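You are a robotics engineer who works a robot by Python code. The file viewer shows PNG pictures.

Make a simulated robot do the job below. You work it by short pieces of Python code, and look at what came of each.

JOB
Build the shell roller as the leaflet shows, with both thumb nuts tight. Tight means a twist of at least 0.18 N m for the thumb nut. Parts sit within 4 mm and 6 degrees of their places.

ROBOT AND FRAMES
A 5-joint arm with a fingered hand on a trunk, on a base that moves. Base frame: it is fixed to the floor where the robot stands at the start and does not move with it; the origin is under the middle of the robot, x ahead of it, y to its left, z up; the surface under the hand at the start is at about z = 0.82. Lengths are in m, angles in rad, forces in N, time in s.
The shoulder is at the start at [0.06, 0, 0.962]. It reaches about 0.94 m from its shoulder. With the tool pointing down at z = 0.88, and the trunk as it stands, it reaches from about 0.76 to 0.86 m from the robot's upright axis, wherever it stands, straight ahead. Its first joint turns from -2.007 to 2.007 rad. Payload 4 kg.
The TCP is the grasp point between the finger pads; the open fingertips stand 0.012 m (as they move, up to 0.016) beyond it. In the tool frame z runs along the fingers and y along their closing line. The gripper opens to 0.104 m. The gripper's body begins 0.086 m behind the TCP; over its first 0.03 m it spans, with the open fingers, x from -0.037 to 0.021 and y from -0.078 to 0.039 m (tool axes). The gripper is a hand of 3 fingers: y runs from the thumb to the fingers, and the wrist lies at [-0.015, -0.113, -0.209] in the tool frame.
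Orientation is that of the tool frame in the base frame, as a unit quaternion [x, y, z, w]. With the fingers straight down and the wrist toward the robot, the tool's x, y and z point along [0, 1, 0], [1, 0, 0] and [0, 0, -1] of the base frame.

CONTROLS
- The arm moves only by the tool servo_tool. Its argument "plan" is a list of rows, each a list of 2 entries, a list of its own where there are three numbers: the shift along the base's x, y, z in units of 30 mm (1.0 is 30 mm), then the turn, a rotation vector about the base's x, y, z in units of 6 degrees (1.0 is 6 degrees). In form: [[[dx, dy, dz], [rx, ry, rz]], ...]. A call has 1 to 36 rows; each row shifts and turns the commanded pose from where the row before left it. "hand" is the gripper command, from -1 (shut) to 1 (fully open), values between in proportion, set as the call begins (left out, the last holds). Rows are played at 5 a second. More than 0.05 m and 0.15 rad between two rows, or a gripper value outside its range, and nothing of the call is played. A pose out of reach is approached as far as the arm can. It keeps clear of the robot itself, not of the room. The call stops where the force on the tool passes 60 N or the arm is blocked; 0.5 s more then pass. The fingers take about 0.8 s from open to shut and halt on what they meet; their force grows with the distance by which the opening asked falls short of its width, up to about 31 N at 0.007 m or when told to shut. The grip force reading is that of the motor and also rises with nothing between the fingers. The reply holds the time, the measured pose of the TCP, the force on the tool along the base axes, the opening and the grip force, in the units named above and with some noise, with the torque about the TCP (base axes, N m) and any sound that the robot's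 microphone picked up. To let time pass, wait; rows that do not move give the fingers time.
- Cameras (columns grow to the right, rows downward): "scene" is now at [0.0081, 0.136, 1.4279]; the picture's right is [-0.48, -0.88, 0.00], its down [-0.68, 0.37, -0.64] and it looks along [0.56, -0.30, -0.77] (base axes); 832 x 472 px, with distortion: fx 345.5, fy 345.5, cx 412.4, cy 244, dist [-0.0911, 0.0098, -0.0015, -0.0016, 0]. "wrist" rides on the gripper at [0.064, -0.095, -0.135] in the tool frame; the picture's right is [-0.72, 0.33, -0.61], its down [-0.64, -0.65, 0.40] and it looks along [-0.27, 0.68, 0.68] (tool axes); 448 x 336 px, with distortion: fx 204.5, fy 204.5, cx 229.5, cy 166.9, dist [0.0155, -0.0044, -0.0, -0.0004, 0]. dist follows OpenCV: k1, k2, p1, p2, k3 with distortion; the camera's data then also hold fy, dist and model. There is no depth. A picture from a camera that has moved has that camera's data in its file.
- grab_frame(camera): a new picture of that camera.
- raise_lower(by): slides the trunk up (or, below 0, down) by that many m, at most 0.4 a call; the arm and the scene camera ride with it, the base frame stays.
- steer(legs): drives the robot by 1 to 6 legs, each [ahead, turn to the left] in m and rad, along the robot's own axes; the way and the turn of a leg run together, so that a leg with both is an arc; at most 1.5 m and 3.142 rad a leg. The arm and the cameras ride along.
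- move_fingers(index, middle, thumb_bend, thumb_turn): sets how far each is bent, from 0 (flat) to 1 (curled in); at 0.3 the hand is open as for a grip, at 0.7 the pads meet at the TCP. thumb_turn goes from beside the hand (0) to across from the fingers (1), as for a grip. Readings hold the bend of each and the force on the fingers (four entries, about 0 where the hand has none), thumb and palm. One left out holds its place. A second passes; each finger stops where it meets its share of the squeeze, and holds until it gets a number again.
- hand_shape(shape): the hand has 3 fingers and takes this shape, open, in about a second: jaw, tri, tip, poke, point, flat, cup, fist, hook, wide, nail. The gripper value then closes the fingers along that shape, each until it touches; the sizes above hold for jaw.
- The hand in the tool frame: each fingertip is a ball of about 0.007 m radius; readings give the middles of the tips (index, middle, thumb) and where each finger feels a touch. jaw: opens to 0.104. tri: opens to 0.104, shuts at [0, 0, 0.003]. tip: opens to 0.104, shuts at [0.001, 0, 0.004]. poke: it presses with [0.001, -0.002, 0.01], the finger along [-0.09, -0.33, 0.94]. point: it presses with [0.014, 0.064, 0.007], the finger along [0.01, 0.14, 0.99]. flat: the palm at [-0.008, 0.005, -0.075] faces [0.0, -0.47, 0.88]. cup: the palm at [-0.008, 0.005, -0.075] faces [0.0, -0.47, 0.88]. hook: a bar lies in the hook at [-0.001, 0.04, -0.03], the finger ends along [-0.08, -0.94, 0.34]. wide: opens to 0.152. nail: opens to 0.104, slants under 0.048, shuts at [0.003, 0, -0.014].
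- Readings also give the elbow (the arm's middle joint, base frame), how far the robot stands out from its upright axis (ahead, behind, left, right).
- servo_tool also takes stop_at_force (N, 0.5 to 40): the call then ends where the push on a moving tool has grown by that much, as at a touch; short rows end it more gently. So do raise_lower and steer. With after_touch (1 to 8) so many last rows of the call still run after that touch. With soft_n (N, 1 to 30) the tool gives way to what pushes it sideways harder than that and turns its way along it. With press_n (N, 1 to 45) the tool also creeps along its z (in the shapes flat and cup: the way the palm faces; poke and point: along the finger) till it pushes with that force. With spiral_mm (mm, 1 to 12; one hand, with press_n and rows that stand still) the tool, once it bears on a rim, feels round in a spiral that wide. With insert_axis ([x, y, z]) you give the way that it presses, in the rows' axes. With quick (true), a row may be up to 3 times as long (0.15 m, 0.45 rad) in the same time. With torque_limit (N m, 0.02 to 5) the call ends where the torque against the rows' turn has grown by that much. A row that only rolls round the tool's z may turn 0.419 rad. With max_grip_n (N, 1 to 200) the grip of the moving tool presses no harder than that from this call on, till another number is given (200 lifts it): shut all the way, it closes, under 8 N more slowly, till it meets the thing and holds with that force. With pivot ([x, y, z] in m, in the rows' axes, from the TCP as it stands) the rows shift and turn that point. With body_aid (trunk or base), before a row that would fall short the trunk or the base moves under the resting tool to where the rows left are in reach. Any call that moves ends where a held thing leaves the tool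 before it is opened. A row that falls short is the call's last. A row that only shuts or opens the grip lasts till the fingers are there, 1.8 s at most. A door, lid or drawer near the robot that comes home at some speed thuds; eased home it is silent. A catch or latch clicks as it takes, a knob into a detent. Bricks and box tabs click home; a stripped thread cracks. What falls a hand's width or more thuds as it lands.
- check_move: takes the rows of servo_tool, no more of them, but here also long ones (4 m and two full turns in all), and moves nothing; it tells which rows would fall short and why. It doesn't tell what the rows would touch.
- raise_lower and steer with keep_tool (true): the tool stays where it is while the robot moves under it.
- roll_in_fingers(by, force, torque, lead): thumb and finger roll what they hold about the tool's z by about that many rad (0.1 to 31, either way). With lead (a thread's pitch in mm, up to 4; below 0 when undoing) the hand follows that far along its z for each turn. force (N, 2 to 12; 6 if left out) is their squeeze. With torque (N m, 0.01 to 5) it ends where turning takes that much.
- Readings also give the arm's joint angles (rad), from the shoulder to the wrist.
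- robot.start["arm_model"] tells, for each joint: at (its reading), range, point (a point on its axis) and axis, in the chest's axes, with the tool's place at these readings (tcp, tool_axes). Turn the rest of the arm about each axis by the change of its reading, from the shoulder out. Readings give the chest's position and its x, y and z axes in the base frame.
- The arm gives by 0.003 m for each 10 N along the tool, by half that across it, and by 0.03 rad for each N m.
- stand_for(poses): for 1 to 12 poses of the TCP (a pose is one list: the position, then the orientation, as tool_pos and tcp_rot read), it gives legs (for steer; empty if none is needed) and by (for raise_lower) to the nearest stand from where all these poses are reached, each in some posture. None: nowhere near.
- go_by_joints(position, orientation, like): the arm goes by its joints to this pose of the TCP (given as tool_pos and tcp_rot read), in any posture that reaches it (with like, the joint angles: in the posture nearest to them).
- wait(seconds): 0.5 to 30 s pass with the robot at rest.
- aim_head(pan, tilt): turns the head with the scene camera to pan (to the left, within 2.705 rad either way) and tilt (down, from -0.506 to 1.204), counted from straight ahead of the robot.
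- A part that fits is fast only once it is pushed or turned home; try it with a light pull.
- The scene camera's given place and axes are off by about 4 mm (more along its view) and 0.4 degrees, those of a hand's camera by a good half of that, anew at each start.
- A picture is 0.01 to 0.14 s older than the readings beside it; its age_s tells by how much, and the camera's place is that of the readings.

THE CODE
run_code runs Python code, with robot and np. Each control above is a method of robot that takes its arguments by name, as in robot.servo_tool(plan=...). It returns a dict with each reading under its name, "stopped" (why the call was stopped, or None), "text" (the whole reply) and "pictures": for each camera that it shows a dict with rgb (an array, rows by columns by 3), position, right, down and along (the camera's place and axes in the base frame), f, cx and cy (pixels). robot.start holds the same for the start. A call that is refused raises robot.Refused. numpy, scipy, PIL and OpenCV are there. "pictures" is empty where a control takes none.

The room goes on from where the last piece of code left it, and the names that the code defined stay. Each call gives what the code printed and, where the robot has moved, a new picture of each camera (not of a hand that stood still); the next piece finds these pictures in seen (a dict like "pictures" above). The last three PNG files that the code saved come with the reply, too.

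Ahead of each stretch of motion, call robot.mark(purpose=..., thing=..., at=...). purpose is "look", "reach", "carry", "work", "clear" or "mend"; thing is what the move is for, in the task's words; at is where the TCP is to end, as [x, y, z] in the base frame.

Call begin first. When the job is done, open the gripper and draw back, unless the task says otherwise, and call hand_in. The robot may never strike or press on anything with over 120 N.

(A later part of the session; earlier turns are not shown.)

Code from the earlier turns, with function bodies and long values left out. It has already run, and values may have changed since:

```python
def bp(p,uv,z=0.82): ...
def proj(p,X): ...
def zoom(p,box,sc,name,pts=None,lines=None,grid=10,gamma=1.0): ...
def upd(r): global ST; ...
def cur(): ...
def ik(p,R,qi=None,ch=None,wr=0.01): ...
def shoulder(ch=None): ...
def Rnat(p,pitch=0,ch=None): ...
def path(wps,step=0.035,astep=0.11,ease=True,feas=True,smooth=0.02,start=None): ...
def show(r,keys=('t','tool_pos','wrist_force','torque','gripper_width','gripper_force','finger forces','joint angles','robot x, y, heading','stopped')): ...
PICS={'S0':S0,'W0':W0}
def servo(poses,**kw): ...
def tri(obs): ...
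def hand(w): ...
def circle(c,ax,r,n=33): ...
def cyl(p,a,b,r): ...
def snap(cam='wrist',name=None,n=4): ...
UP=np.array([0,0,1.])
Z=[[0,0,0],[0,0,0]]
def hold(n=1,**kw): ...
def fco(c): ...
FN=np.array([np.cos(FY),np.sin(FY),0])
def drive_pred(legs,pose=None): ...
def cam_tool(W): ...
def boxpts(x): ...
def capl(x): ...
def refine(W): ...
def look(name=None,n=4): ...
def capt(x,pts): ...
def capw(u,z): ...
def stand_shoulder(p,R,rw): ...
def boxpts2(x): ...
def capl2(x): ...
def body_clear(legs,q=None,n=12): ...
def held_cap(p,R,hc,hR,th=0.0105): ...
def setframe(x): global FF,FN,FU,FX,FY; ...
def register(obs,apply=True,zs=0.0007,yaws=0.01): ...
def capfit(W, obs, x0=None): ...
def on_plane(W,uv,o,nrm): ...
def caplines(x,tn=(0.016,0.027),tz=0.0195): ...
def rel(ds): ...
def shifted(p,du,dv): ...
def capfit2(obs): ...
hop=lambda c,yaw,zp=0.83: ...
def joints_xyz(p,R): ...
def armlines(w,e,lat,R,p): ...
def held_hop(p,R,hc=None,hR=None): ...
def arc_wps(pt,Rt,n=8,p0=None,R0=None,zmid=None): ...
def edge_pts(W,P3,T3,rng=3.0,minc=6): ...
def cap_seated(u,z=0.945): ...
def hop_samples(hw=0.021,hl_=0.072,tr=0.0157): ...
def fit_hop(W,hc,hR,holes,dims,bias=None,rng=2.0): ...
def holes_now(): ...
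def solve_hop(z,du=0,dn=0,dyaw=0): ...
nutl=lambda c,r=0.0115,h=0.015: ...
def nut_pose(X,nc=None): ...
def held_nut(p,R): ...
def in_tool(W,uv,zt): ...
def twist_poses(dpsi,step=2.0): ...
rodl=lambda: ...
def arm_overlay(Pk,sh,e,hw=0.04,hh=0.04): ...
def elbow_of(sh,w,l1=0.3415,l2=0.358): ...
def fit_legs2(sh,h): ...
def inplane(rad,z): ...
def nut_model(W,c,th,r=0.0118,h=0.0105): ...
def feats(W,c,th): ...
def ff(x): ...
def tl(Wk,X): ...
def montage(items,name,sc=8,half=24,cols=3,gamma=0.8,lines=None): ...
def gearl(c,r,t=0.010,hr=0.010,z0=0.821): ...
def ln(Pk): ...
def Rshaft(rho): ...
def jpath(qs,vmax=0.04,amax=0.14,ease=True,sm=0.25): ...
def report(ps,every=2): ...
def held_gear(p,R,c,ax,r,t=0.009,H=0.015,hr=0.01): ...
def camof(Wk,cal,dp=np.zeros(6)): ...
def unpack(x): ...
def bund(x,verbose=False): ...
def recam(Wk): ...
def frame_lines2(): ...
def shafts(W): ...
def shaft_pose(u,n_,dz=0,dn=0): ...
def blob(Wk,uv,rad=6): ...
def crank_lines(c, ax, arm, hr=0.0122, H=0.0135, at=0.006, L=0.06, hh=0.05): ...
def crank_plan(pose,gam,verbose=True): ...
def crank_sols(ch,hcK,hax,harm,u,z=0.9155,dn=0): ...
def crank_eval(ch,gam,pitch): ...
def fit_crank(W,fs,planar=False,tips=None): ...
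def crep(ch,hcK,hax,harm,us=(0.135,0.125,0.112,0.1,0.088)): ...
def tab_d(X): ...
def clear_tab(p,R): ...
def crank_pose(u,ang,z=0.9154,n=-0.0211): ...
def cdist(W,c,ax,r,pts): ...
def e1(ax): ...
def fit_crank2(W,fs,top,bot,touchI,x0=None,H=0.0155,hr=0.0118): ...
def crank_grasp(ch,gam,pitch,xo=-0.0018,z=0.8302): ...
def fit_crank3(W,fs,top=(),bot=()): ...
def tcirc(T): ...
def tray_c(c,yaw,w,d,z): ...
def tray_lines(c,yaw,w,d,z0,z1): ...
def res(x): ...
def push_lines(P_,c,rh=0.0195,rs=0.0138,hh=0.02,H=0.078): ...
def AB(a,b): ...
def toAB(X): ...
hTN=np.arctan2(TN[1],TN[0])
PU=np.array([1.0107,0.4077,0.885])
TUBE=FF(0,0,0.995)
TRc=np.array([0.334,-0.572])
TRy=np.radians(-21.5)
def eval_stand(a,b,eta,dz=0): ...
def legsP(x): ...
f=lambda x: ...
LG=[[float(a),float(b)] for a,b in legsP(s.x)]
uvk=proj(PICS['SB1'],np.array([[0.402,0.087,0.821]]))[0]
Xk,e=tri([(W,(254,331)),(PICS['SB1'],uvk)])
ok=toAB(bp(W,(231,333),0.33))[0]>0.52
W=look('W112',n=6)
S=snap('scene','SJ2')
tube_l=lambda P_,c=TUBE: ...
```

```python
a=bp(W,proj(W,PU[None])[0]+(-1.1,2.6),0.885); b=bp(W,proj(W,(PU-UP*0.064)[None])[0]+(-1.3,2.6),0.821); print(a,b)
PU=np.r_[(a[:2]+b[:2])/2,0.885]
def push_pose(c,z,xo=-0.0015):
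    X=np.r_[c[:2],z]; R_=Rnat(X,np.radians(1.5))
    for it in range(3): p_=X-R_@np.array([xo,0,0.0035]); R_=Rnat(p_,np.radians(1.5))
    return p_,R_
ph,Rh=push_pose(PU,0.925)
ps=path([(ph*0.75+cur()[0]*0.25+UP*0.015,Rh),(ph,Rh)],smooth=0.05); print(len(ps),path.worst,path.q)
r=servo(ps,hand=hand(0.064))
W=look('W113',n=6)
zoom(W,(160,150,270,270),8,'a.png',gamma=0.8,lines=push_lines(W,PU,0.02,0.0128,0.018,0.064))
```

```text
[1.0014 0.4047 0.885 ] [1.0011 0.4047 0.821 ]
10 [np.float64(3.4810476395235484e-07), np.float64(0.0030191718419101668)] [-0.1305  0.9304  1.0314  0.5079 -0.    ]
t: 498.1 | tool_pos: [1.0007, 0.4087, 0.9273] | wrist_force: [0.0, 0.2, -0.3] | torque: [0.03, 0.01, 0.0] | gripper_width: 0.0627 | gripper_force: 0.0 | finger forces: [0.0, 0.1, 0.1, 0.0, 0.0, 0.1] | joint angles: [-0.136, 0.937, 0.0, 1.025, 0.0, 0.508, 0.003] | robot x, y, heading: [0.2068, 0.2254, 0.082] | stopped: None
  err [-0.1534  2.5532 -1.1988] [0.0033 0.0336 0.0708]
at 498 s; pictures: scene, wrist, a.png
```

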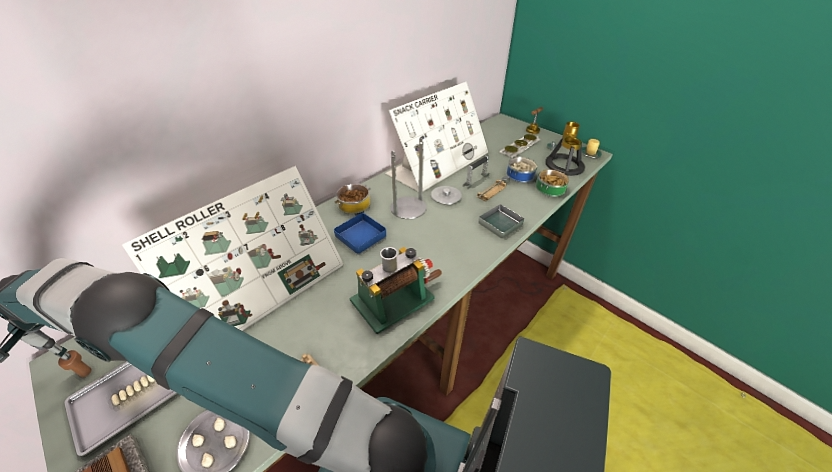

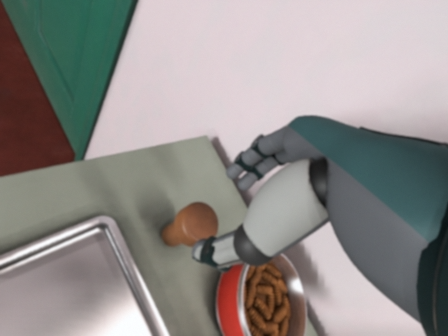

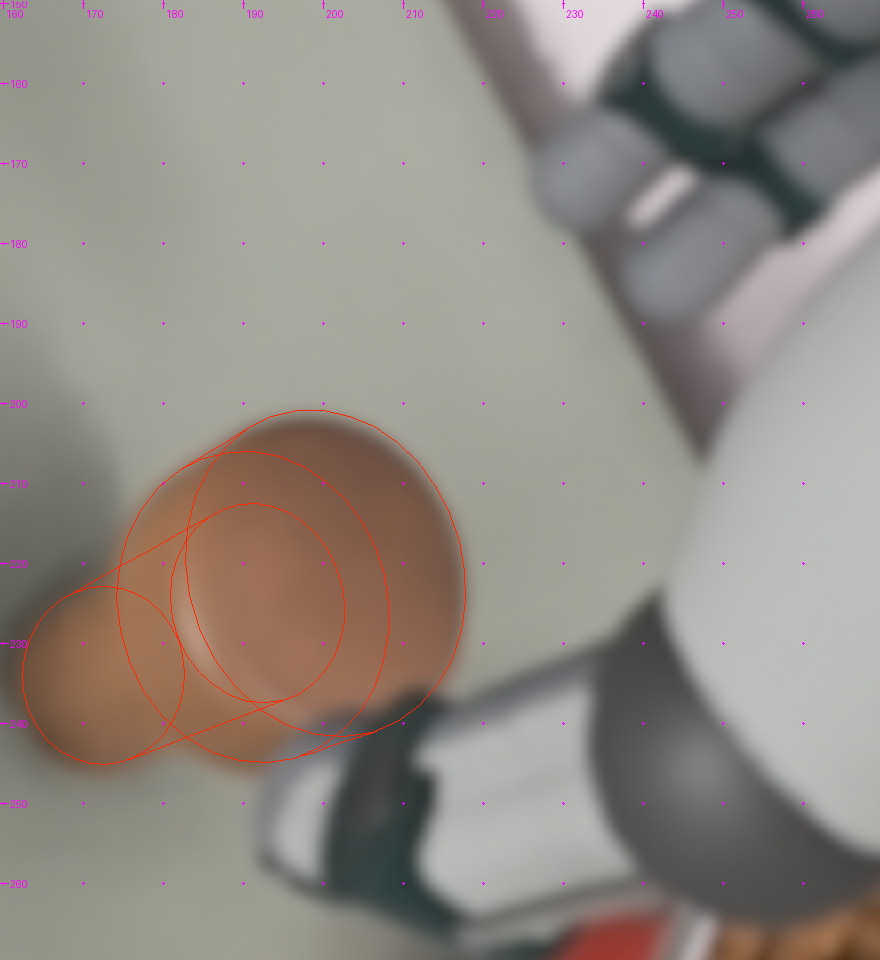

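```python
PU=bp(W,proj(W,PU[None])[0]+(-0.3,1.0),0.885); print(PU)
pg,Rg=push_pose(PU,0.8758)
ps=path([(pg+UP*0.015,Rg),(pg+UP*0.001,Rg)],step=0.02,smooth=0.005)
r=servo(ps+[ps[-1]],hand=hand(0.056)); p,R=cur(); print(R.T@(PU-p))
W=look('W114',n=6)
zoom(W,(170,150,280,270),8,'a.png',gamma=0.8,lines=push_lines(W,PU,0.02,0.0128,0.018,0.064))
```

```text
[1.0003 0.4043 0.885 ]
t: 499.3 | tool_pos: [1.0024, 0.4051, 0.883] | wrist_force: [-0.2, 0.3, 0.4] | torque: [-0.01, -0.01, -0.01] | gripper_width: 0.0555 | gripper_force: 0.1 | finger forces: [0.1, 0.1, 0.0, 0.0, 0.0, 0.1] | joint angles: [-0.131, 0.993, 0.0, 1.054, 0.0, 0.422, 0.0] | robot x, y, heading: [0.2069, 0.2254, 0.082] | stopped: None
  err [ 2.5453 -0.6432  2.7012] [ 0.0043  0.0347 -0.0071]
[-0.0003 -0.0022 -0.0021]
at 499 s; pictures: scene, wrist, a.png
```

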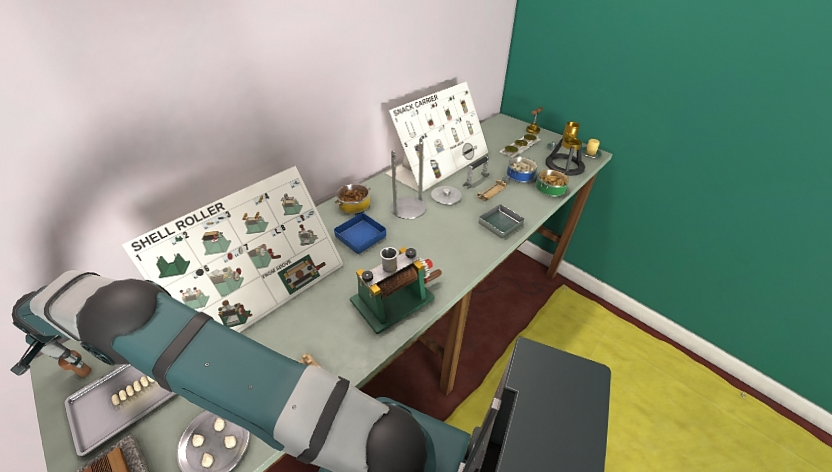

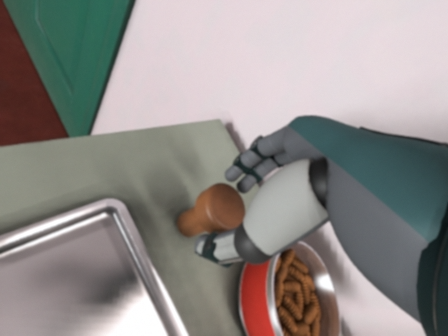

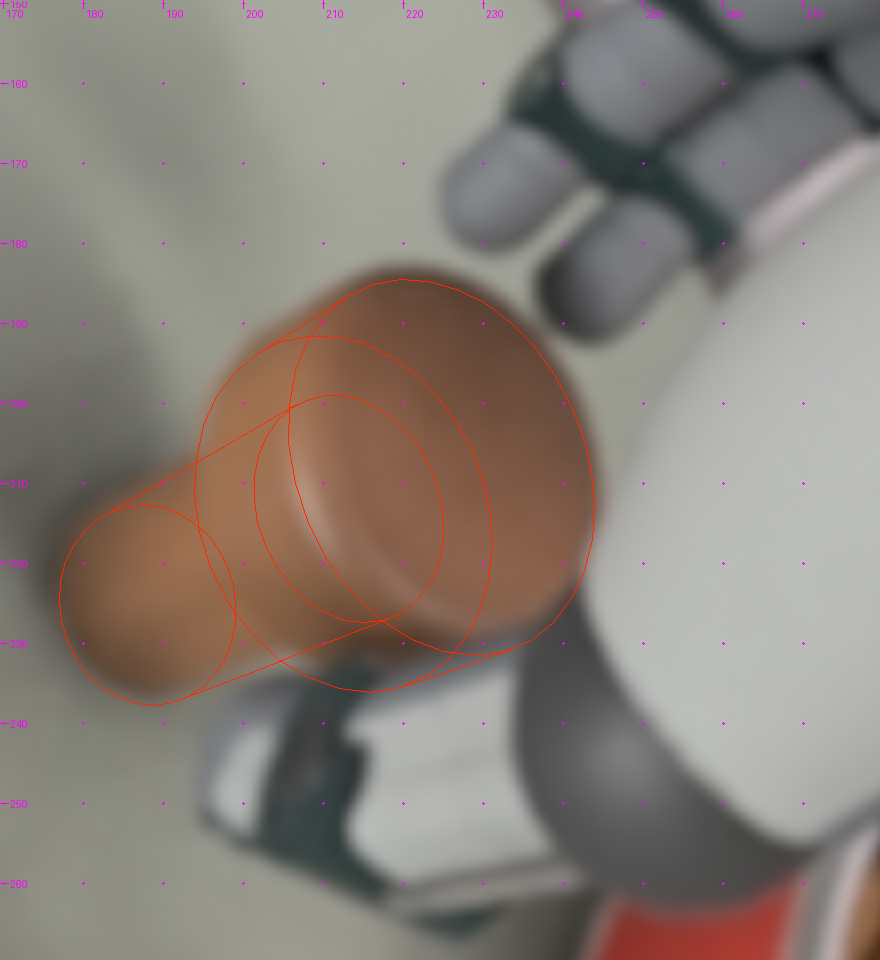

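```python
PU=bp(W,proj(W,PU[None])[0]+(0.2,-1.5),0.885); pg,Rg=push_pose(PU,0.8762); p,R=cur(); print(R.T@(PU-p),(pg-p)*1000)
r=upd(robot.servo_tool(plan=rel([pg-p])+[Z],hand=hand(0.048))); show(r)
r=hold(2,hand=hand(0.029),max_grip_n=16); print({k:r[k] for k in r if 'tip' in k or 'touch' in k})
W=look('W115',n=6); p,R=cur()
zoom(W,(170,150,280,270),8,'a.png',gamma=0.8,lines=push_lines(W,PU,0.02,0.0128,0.018,0.064))
```

```text
[-0.     -0.0008 -0.0018] [-1.2201  1.2727 -3.5414]
t: 500.2 | tool_pos: [0.9998, 0.4059, 0.8793] | wrist_force: [0.0, 0.6, -0.7] | torque: [-0.02, 0.0, -0.05] | gripper_width: 0.0442 | gripper_force: 0.1 | finger forces: [0.1, 0.0, 0.1, 0.1, 0.0, 0.0] | joint angles: [-0.134, 0.993, 0.0, 1.066, 0.0, 0.41, 0.002] | robot x, y, heading: [0.2068, 0.2254, 0.082] | stopped: None
t: 501.4 | tool_pos: [0.9998, 0.4059, 0.8791] | wrist_force: [-0.7, 0.4, 0.5] | torque: [0.04, 0.0, 0.02] | gripper_width: 0.0334 | gripper_force: 15.8 | finger forces: [9.6, 5.6, 0.1, 0.0, 14.6, 0.0] | joint angles: [-0.134, 0.993, 0.0, 1.066, 0.0, 0.41, 0.002] | robot x, y, heading: [0.2068, 0.2254, 0.082] | stopped: None
{'fingertips': [[0.0057, 0.0229, 0.004], [-0.0106, 0.0228, 0.0042], [0.0006, -0.0263, 0.0033]], 'touch': [[0.004, 0.0191, 0.0038], [-0.0089, 0.0185, 0.0043], [-0.0004, -0.0211, 0.0038]]}
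at 501 s; pictures: scene, wrist, a.png
```

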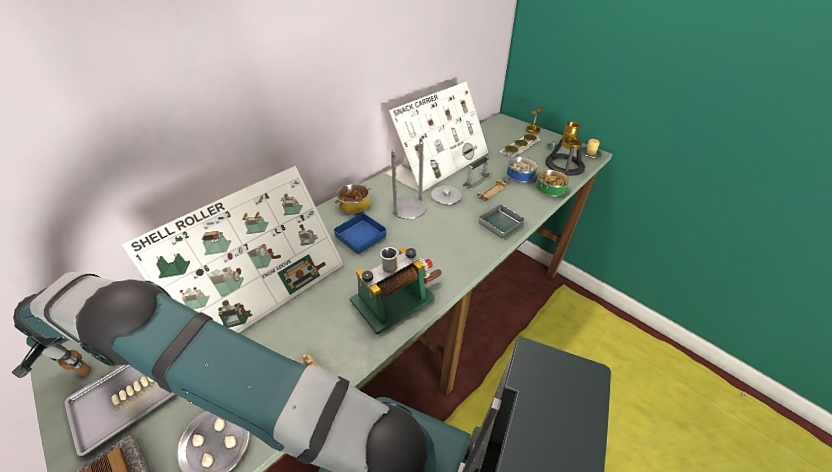

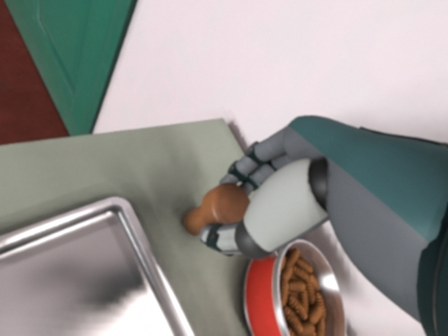

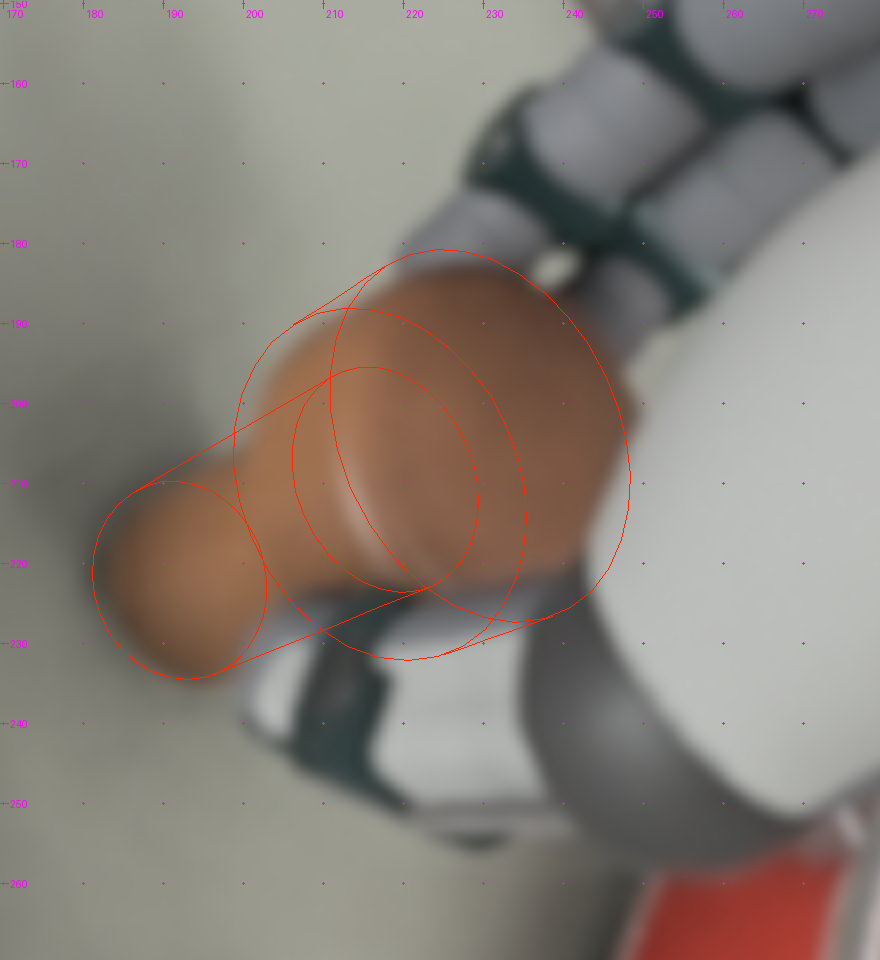

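```python
p,R=cur(); PUg=bp(W,proj(W,PU[None])[0]+(1.6,1.5),0.885); hP_top=R.T@(PUg-p); hP_ax=R.T@(-UP); print(hP_top)
PUb=bp(W,proj(W,(PU-UP*0.064)[None])[0]+(1.0,0.2),0.821); hP_bot=R.T@(PUb-p); print(hP_bot)
def tube_pose(c,zb):
    X=np.r_[c[:2],zb]; R_=Rnat(X,np.radians(1.5))
    for it in range(3): p_=X-R_@hP_bot; R_=Rnat(p_,np.radians(1.5))
    return p_,R_
pt_,Rt_=tube_pose(TUBE,1.013)
wp=[p+UP*0.04+np.r_[AB(-0.005,-0.003),0],np.r_[AB(0.76,0.63),0.99],np.r_[AB(0.60,0.52),1.04],np.r_[AB(0.56,0.34),1.07],np.r_[AB(0.535,0.15),1.08],pt_]
ps=path([(w_,Rnat(w_,np.radians(1.5))) for w_ in wp],step=0.042,astep=0.12,smooth=0.04); print(len(ps),path.worst,path.q)
for p_,R_ in ps[::2]: print(np.round(toAB(p_),3),round(p_[2],3),np.round(toAB(p_+R_@np.array([-0.03,0.07,-0.04])),3))
robot.mark(purpose='carry',thing='pusher',at=tube_pose(TUBE,0.951)[0].tolist())
r=servo(ps+[ps[-1]]); print({k:r[k] for k in r if 'tip' in k or 'touch' in k})
W=look('W116',n=6); p,R=cur(); S=snap('scene','SJ3')
def pl(P_): 
    t=p+R@hP_top; b=p+R@hP_bot; ax=(b-t)/np.linalg.norm(b-t); return cyl(P_,t,t+ax*0.018,0.02)+cyl(P_,t+ax*0.018,b,0.0128)
zoom(W,(140,170,270,280),8,'a.png',gamma=0.8,lines=pl(W)+tube_l(W))
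zoom(S,(345,205,455,310),9,'b.png',gamma=0.9,lines=pl(S)+tube_l(S))
```

```text
[-0.0032  0.0014 -0.0053]
[-0.0025  0.0003  0.0587]
23 [np.float64(7.409283693754614e-05), np.float64(0.13795294002308872)] [ 1.147  -0.1907  2.2244  0.436  -0.    ]
[0.846 0.666] 0.898 [0.921 0.672]
[0.805 0.649] 0.951 [0.88  0.655]
[0.744 0.618] 0.993 [0.819 0.625]
[0.679 0.574] 1.015 [0.754 0.58 ]
[0.617 0.528] 1.035 [0.692 0.532]
[0.586 0.458] 1.05 [0.661 0.452]
[0.569 0.379] 1.063 [0.642 0.36 ]
[0.555 0.299] 1.072 [0.627 0.267]
[0.544 0.218] 1.076 [0.608 0.171]
[0.531 0.138] 1.079 [0.581 0.078]
[0.512 0.058] 1.075 [ 0.548 -0.008]
[0.5   0.009] 1.072 [ 0.528 -0.062]
t: 505.8 | tool_pos: [0.5589, 0.0029, 1.076] | wrist_force: [0.1, -0.5, -0.5] | torque: [0.01, 0.01, -0.05] | gripper_width: 0.0328 | gripper_force: 16.3 | finger forces: [9.6, 5.8, 0.1, 0.0, 14.4, 0.0] | joint angles: [0.784, -0.311, 0.0, 2.292, 0.0, 0.574, -0.002] | robot x, y, heading: [0.2068, 0.2254, 0.082] | stopped: None
  err [ 75.9169 133.479    4.3516] [ 3.9527  3.0895 20.7828]
{'fingertips': [[0.0063, 0.0216, 0.004], [-0.0106, 0.0228, 0.0042], [0.0006, -0.0263, 0.0033]], 'touch': [[0.0036, 0.0191, 0.0052], [-0.009, 0.0189, 0.0044], [-0.0001, -0.0211, 0.0037]]}
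at 506 s; pictures: scene, wrist, a.png, b.png
```

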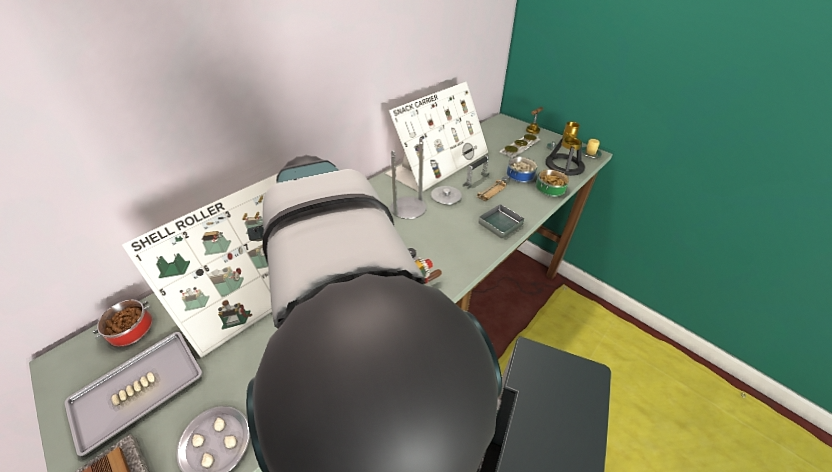

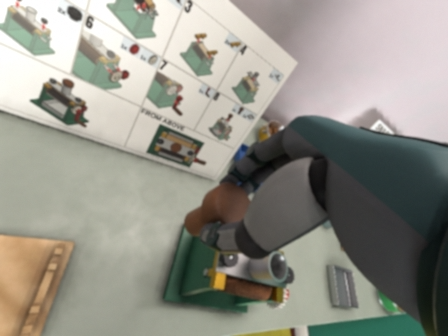

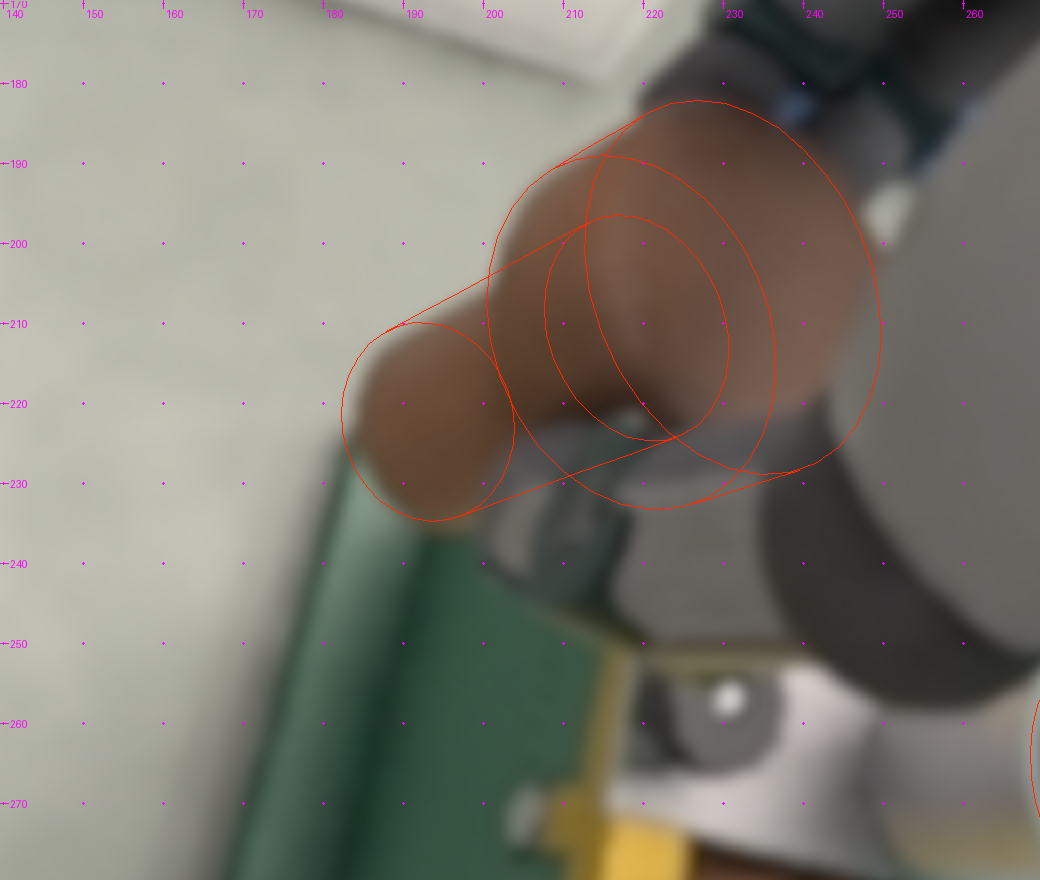

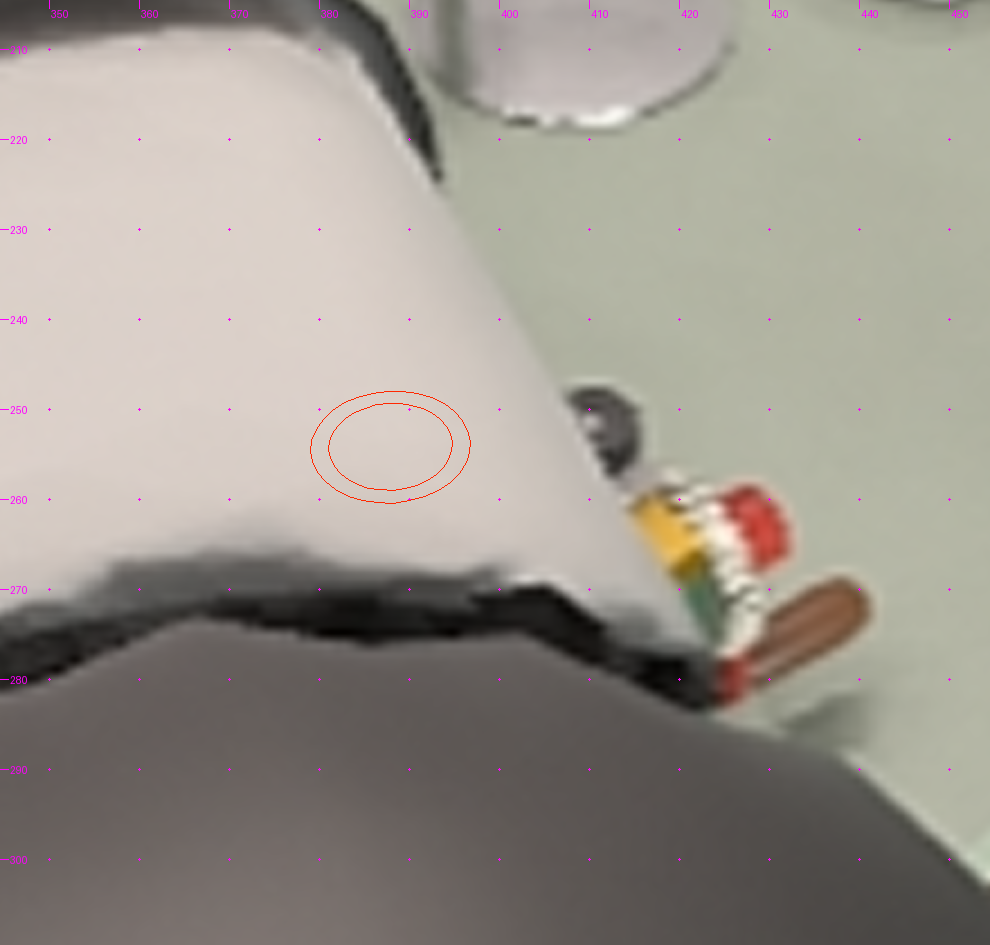

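```python
print(r['text'][:600])
zoom(W,(245,235,305,295),15,'a.png',gamma=0.8,lines=tube_l(W))
zoom(W,(150,170,330,320),6,'b.png',gamma=0.8,lines=frame_lines2())
```

```text
t: 505.8
tool_pos: [0.5589, 0.0029, 1.076]
tcp_rot: [0.908, 0.419, -0.012, -0.028]
wrist_force: [0.1, -0.5, -0.5]
torque: [0.01, 0.01, -0.05]
gripper_width: 0.0328
gripper_force: 16.3
shape: jaw
bend: [0.58, 0.58, 0.56, 1.0]
finger forces: [9.6, 5.8, 0.1, 0.0, 14.4, 0.0]
fingertips: [[0.0063, 0.0216, 0.004], [-0.0106, 0.0228, 0.0042], [0.0006, -0.0263, 0.0033]]
touch: [[0.0036, 0.0191, 0.0052], [-0.009, 0.0189, 0.0044], [-0.0001, -0.0211, 0.0037]]
joint angles: [0.784, -0.311, 0.0, 2.292, 0.0, 0.574, -0.002]
elbow: [0.2139, 0.276, 1.3959]
out of reach, approached as far as the arm can: row 19
at 506 s; pictures: a.png, b.png
```

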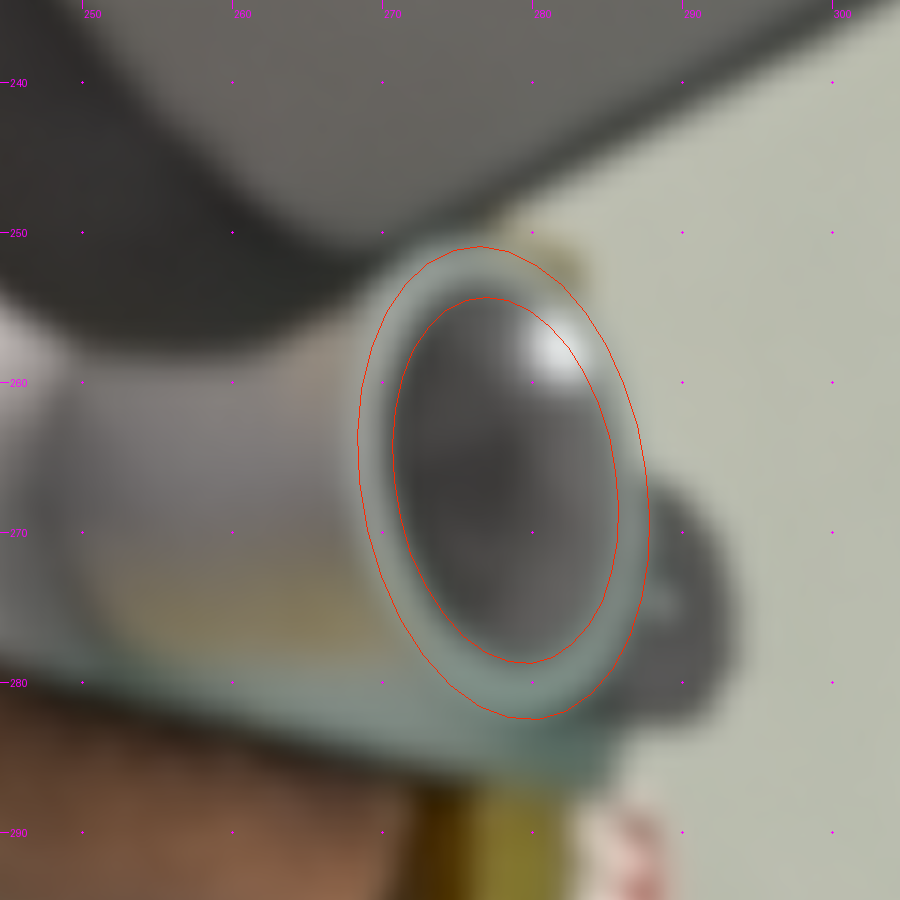

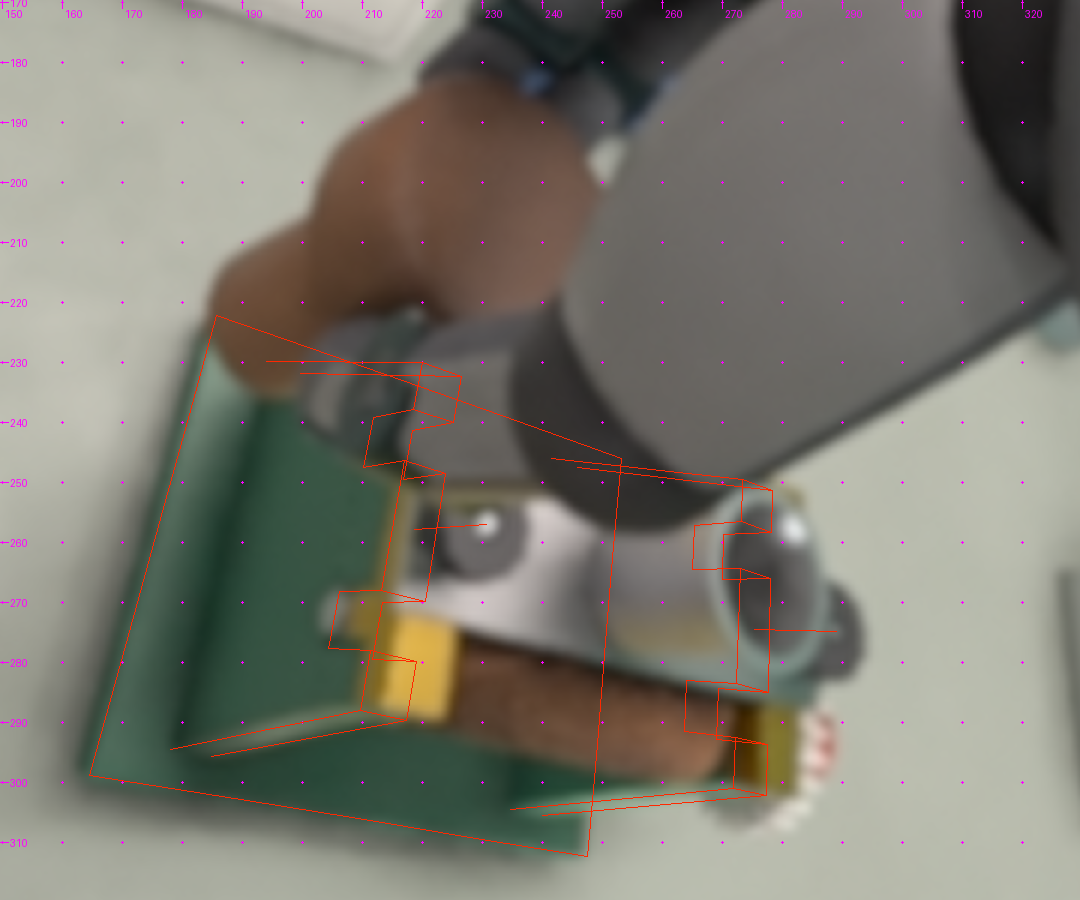

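```python
p,R=W['tool']
TUBE2=bp(W,proj(W,TUBE[None])[0]+(-0.2,-0.5),0.995); print(TUBE2-TUBE)
hP_bot=in_tool(W,proj(W,(p+R@hP_bot)[None])[0]+(1.0,0.9),0.0587); print(hP_bot)
pt_,Rt_=tube_pose(TUBE2,1.005); qt=ik(pt_,Rt_,np.array([1.147,-0.19,2.22,0.43,0]))[0]
pm,Rm=tube_pose(TUBE2*0.85+(p+R@hP_bot)*0.15,1.018); qm=ik(pm,Rm,qt)[0]; print(qm,qt)
ps=jpath([qm,qt],vmax=0.03,amax=0.1,sm=0.3)
print([np.round(fco(p_+R_@hP_bot)*1000).tolist() for p_,R_ in ps])
r=servo(ps+[ps[-1]])
W=look('W117',n=6); p,R=cur(); print(fco(p+R@hP_bot),fco(TUBE2))
zoom(W,(150,180,260,270),9,'a.png',gamma=0.7,lines=pl(W)+tube_l(W,TUBE2))
```

```text
[0.0007 0.0002 0.    ]
[-0.004   0.0001  0.0587]
[ 1.0953 -0.2304  2.245   0.4551 -0.    ] [ 1.1417 -0.1803  2.2388  0.4112 -0.    ]
[[-142.0, 10.0, 1016.0], [-119.0, 12.0, 1016.0], [-90.0, 11.0, 1017.0], [-62.0, 9.0, 1017.0], [-33.0, 4.0, 1017.0], [-11.0, 1.0, 1011.0], [-0.0, 1.0, 1005.0]]
t: 507.8 | tool_pos: [0.4817, -0.1294, 1.0637] | wrist_force: [0.1, 0.2, 0.2] | torque: [0.02, 0.01, -0.03] | gripper_width: 0.0328 | gripper_force: 16.1 | finger forces: [9.6, 5.8, 0.0, 0.0, 14.4, 0.1] | joint angles: [1.147, -0.187, 0.0, 2.246, 0.0, 0.412, -0.009] | robot x, y, heading: [0.2068, 0.2254, 0.082] | stopped: None
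  err [-3.2911  0.4172  0.0238] [0.0099 0.2717 0.1287]
[ 0.0019 -0.0028  1.0056] [-0.0004  0.0006  0.995 ]
at 508 s; pictures: scene, wrist, a.png
```

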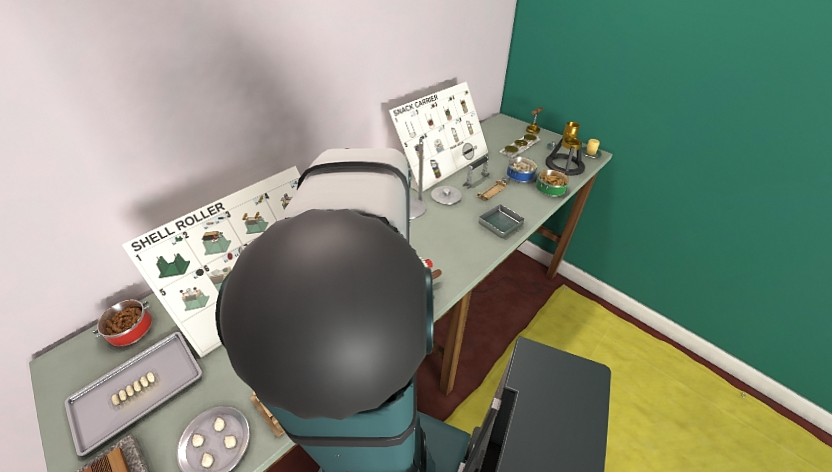

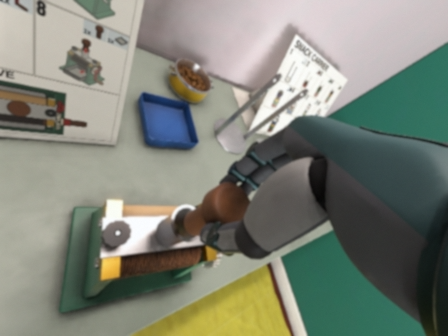

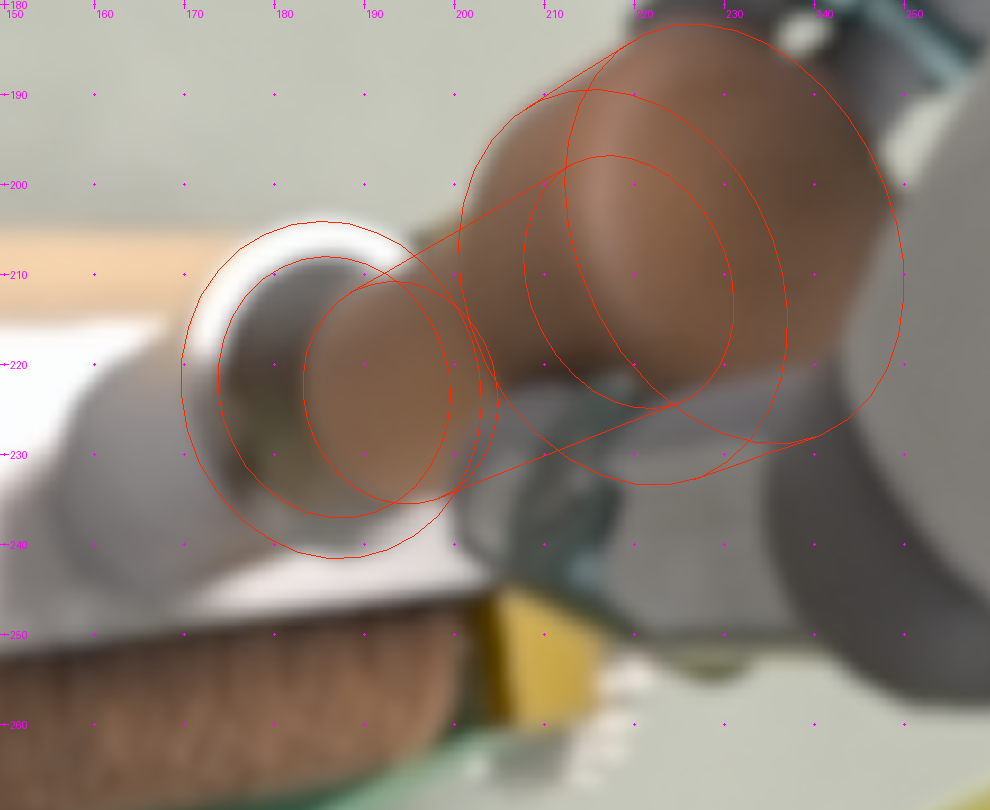

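```python
T3=bp(W,proj(W,TUBE2[None])[0]+(0,-0.4),0.995)
ps=[tube_pose(T3,1.003),tube_pose(T3,1.0)]
r=servo(ps); p,R=cur(); print(fco(p+R@hP_bot),fco(T3))
e=(T3-(p+R@hP_bot)); e[2]=0
if np.linalg.norm(e)<0.0035:
    ps=[tube_pose(T3+e*0.5,z) for z in np.arange(0.996,0.938,-0.005)]
    r=servo(ps,stop_at_force=3); p,R=cur(); print(fco(p+R@hP_bot)); print({k:r[k] for k in r if 'tip' in k or 'touch' in k})
W=look('W118',n=6)
zoom(W,(150,170,270,270),9,'a.png',gamma=0.7,lines=pl(W)+tube_l(W,T3))
```

```text
t: 508.6 | tool_pos: [0.4843, -0.131, 1.058] | wrist_force: [0.3, 0.1, 0.0] | torque: [0.0, 0.04, -0.01] | gripper_width: 0.0321 | gripper_force: 14.7 | finger forces: [9.2, 4.6, 0.0, 0.1, 14.4, 0.0] | joint angles: [1.14, -0.171, 0.0, 2.251, 0.0, 0.391, -0.003] | robot x, y, heading: [0.2068, 0.2254, 0.082] | stopped: None
  err [-1.061  -0.9689 -0.6762] [0.0641 0.0536 0.2464]
[0.0009 0.0004 0.9993] [-0.0004  0.001   0.995 ]
t: 509.8 | tool_pos: [0.4872, -0.1315, 1.0519] | wrist_force: [-0.3, -0.5, -0.2] | torque: [0.05, 0.0, 0.01] | gripper_width: 0.0322 | gripper_force: 16.1 | finger forces: [9.8, 5.1, 0.1, 0.0, 14.7, 0.0] | joint angles: [1.134, -0.162, 0.0, 2.262, 0.0, 0.372, 0.007] | robot x, y, heading: [0.2068, 0.2254, 0.082] | stopped: stopped in row 4: the force on the tool changed by as much as was asked; the commanded pose now lies on the row's line, as far along as the tool got
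  err [ 1.2935 -1.9304 52.2238] [ 0.0929 -0.0573  0.1587]
[0.0001 0.0033 0.9932]
{'fingertips': [[0.0059, 0.0219, 0.004], [-0.0112, 0.0223, 0.004], [0.001, -0.026, 0.0025]], 'touch': [[0.0048, 0.0184, 0.0039], [-0.0091, 0.0186, 0.0038], [0.0012, -0.0209, 0.003]]}
at 510 s; pictures: scene, wrist, a.png
```

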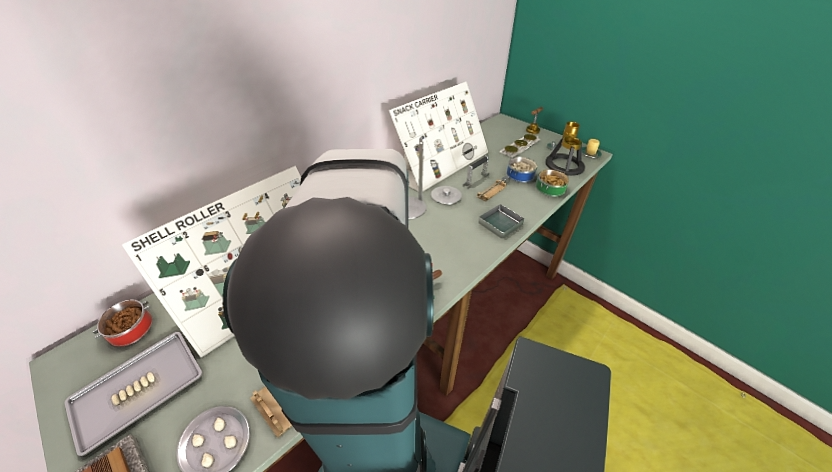

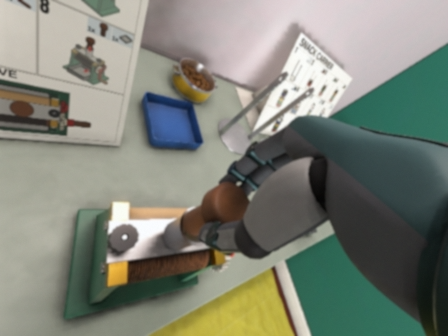

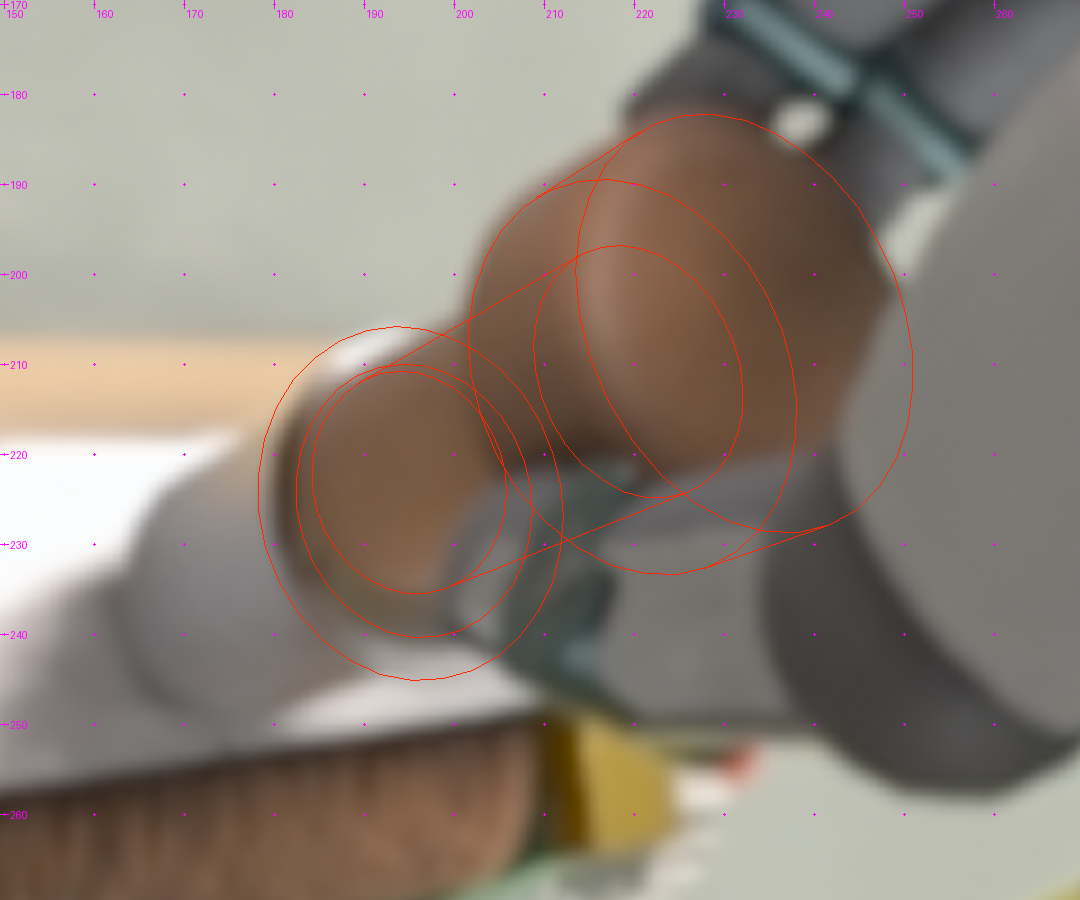

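```python
r=upd(robot.servo_tool(plan=rel([-FN*0.0015+UP*0.002,-FN*0.0017])+[Z])); show(r); p,R=cur(); b=p+R@hP_bot; print(fco(b))
W=look('W119',n=6)
zoom(W,(160,190,230,260),14,'a.png',gamma=0.7,lines=pl(W)+tube_l(W,T3))
```

```text
t: 511.1 | tool_pos: [0.4872, -0.128, 1.0544] | wrist_force: [-0.3, -0.1, 0.4] | torque: [0.0, -0.02, -0.01] | gripper_width: 0.033 | gripper_force: 16.0 | finger forces: [10.4, 5.1, 0.0, 0.0, 14.8, 0.0] | joint angles: [1.134, -0.173, 0.0, 2.265, 0.0, 0.379, 0.005] | robot x, y, heading: [0.2068, 0.2254, 0.082] | stopped: None
[-0.0032  0.0019  0.9957]
at 511 s; pictures: scene, wrist, a.png
```

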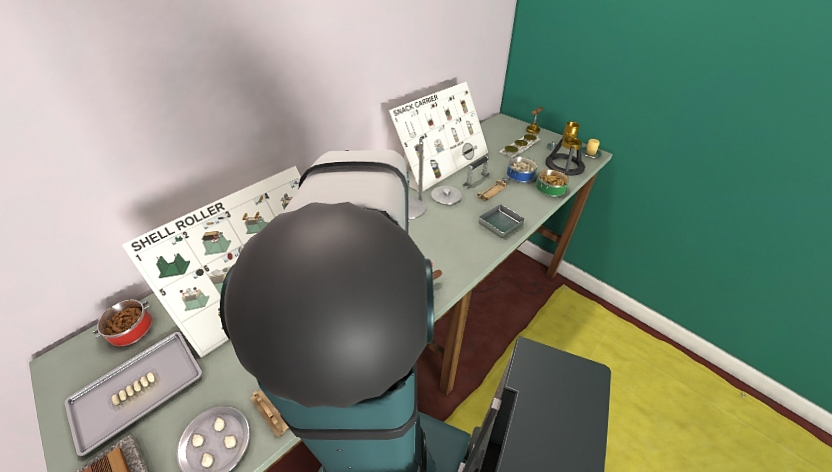

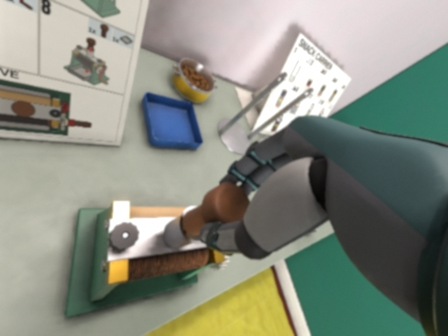

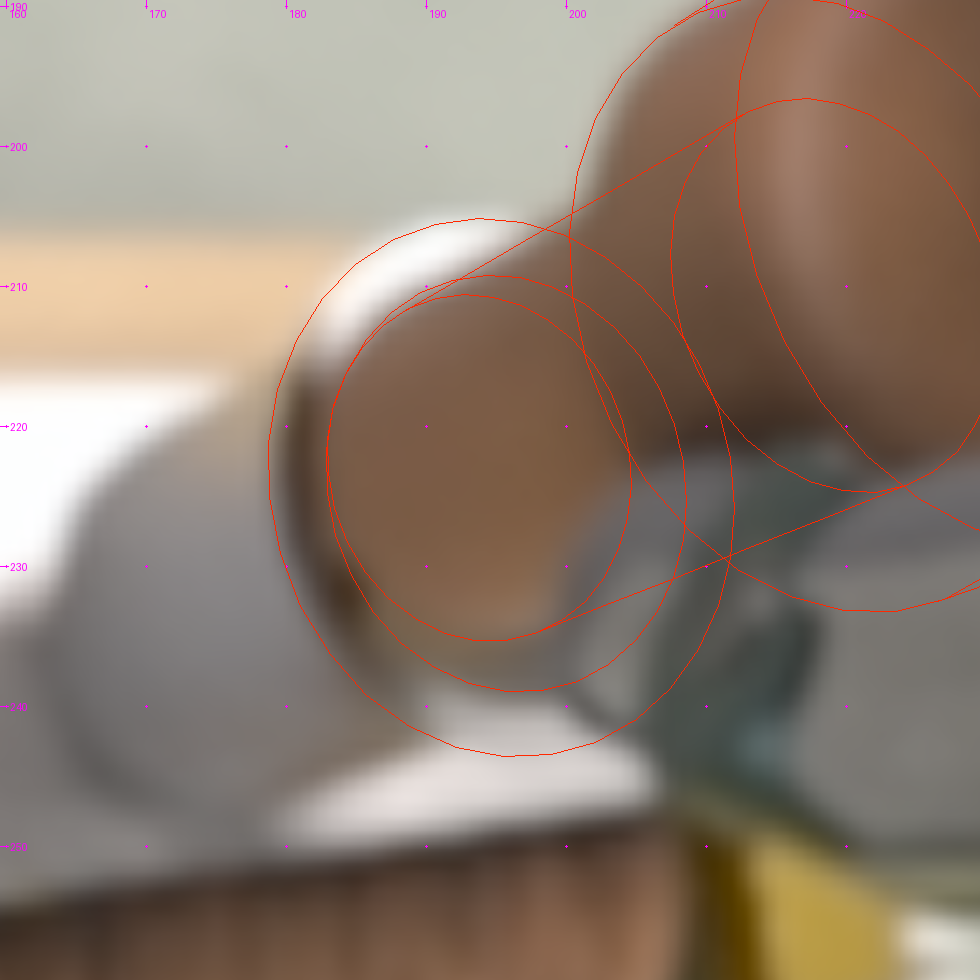

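```python
d=T3-b; d[2]=0; d=d-FN*0.0004; print(fco(b+d))
r=upd(robot.servo_tool(plan=rel([d])+[Z])); p,R=cur(); b=p+R@hP_bot; print(fco(b))
r=upd(robot.servo_tool(plan=[Z]*3,press_n=3,spiral_mm=3,insert_axis=[0,0,-1])); show(r); p,R=cur(); print(fco(p+R@hP_bot)); print({k:r[k] for k in r if 'tip' in k or 'touch' in k or 'spiral' in k or 'felt' in k})
W=look('W120',n=6)
zoom(W,(150,170,270,270),9,'a.png',gamma=0.7,lines=pl(W)+tube_l(W,T3))
```

```text
[-0.0004  0.0006  0.9957]
[-0.0009  0.0015  0.9947]
t: 524.3 | tool_pos: [0.4859, -0.1338, 1.0032] | wrist_force: [-0.9, -0.4, 0.1] | torque: [0.02, 0.0, -0.02] | gripper_width: 0.033 | gripper_force: 16.6 | finger forces: [10.8, 6.1, 0.0, 0.1, 15.3, 0.1] | joint angles: [1.141, -0.08, 0.0, 2.339, 0.0, 0.213, -0.009] | robot x, y, heading: [0.2069, 0.2254, 0.082] | stopped: stopped in row 3: it sank and bears again, or is held from two sides; the commanded pose is now the measured one
[0.0029 0.0028 0.9445]
{'fingertips': [[0.0059, 0.0219, 0.004], [-0.0112, 0.0223, 0.004], [0.001, -0.026, 0.0025]], 'touch': [[0.0054, 0.018, 0.0039], [-0.0097, 0.0191, 0.0043], [0.0012, -0.0209, 0.0029]], 'the tool went since the first touch': [-0.0004, -0.0019, -0.0168]}
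at 524 s; pictures: scene, wrist, a.png
```

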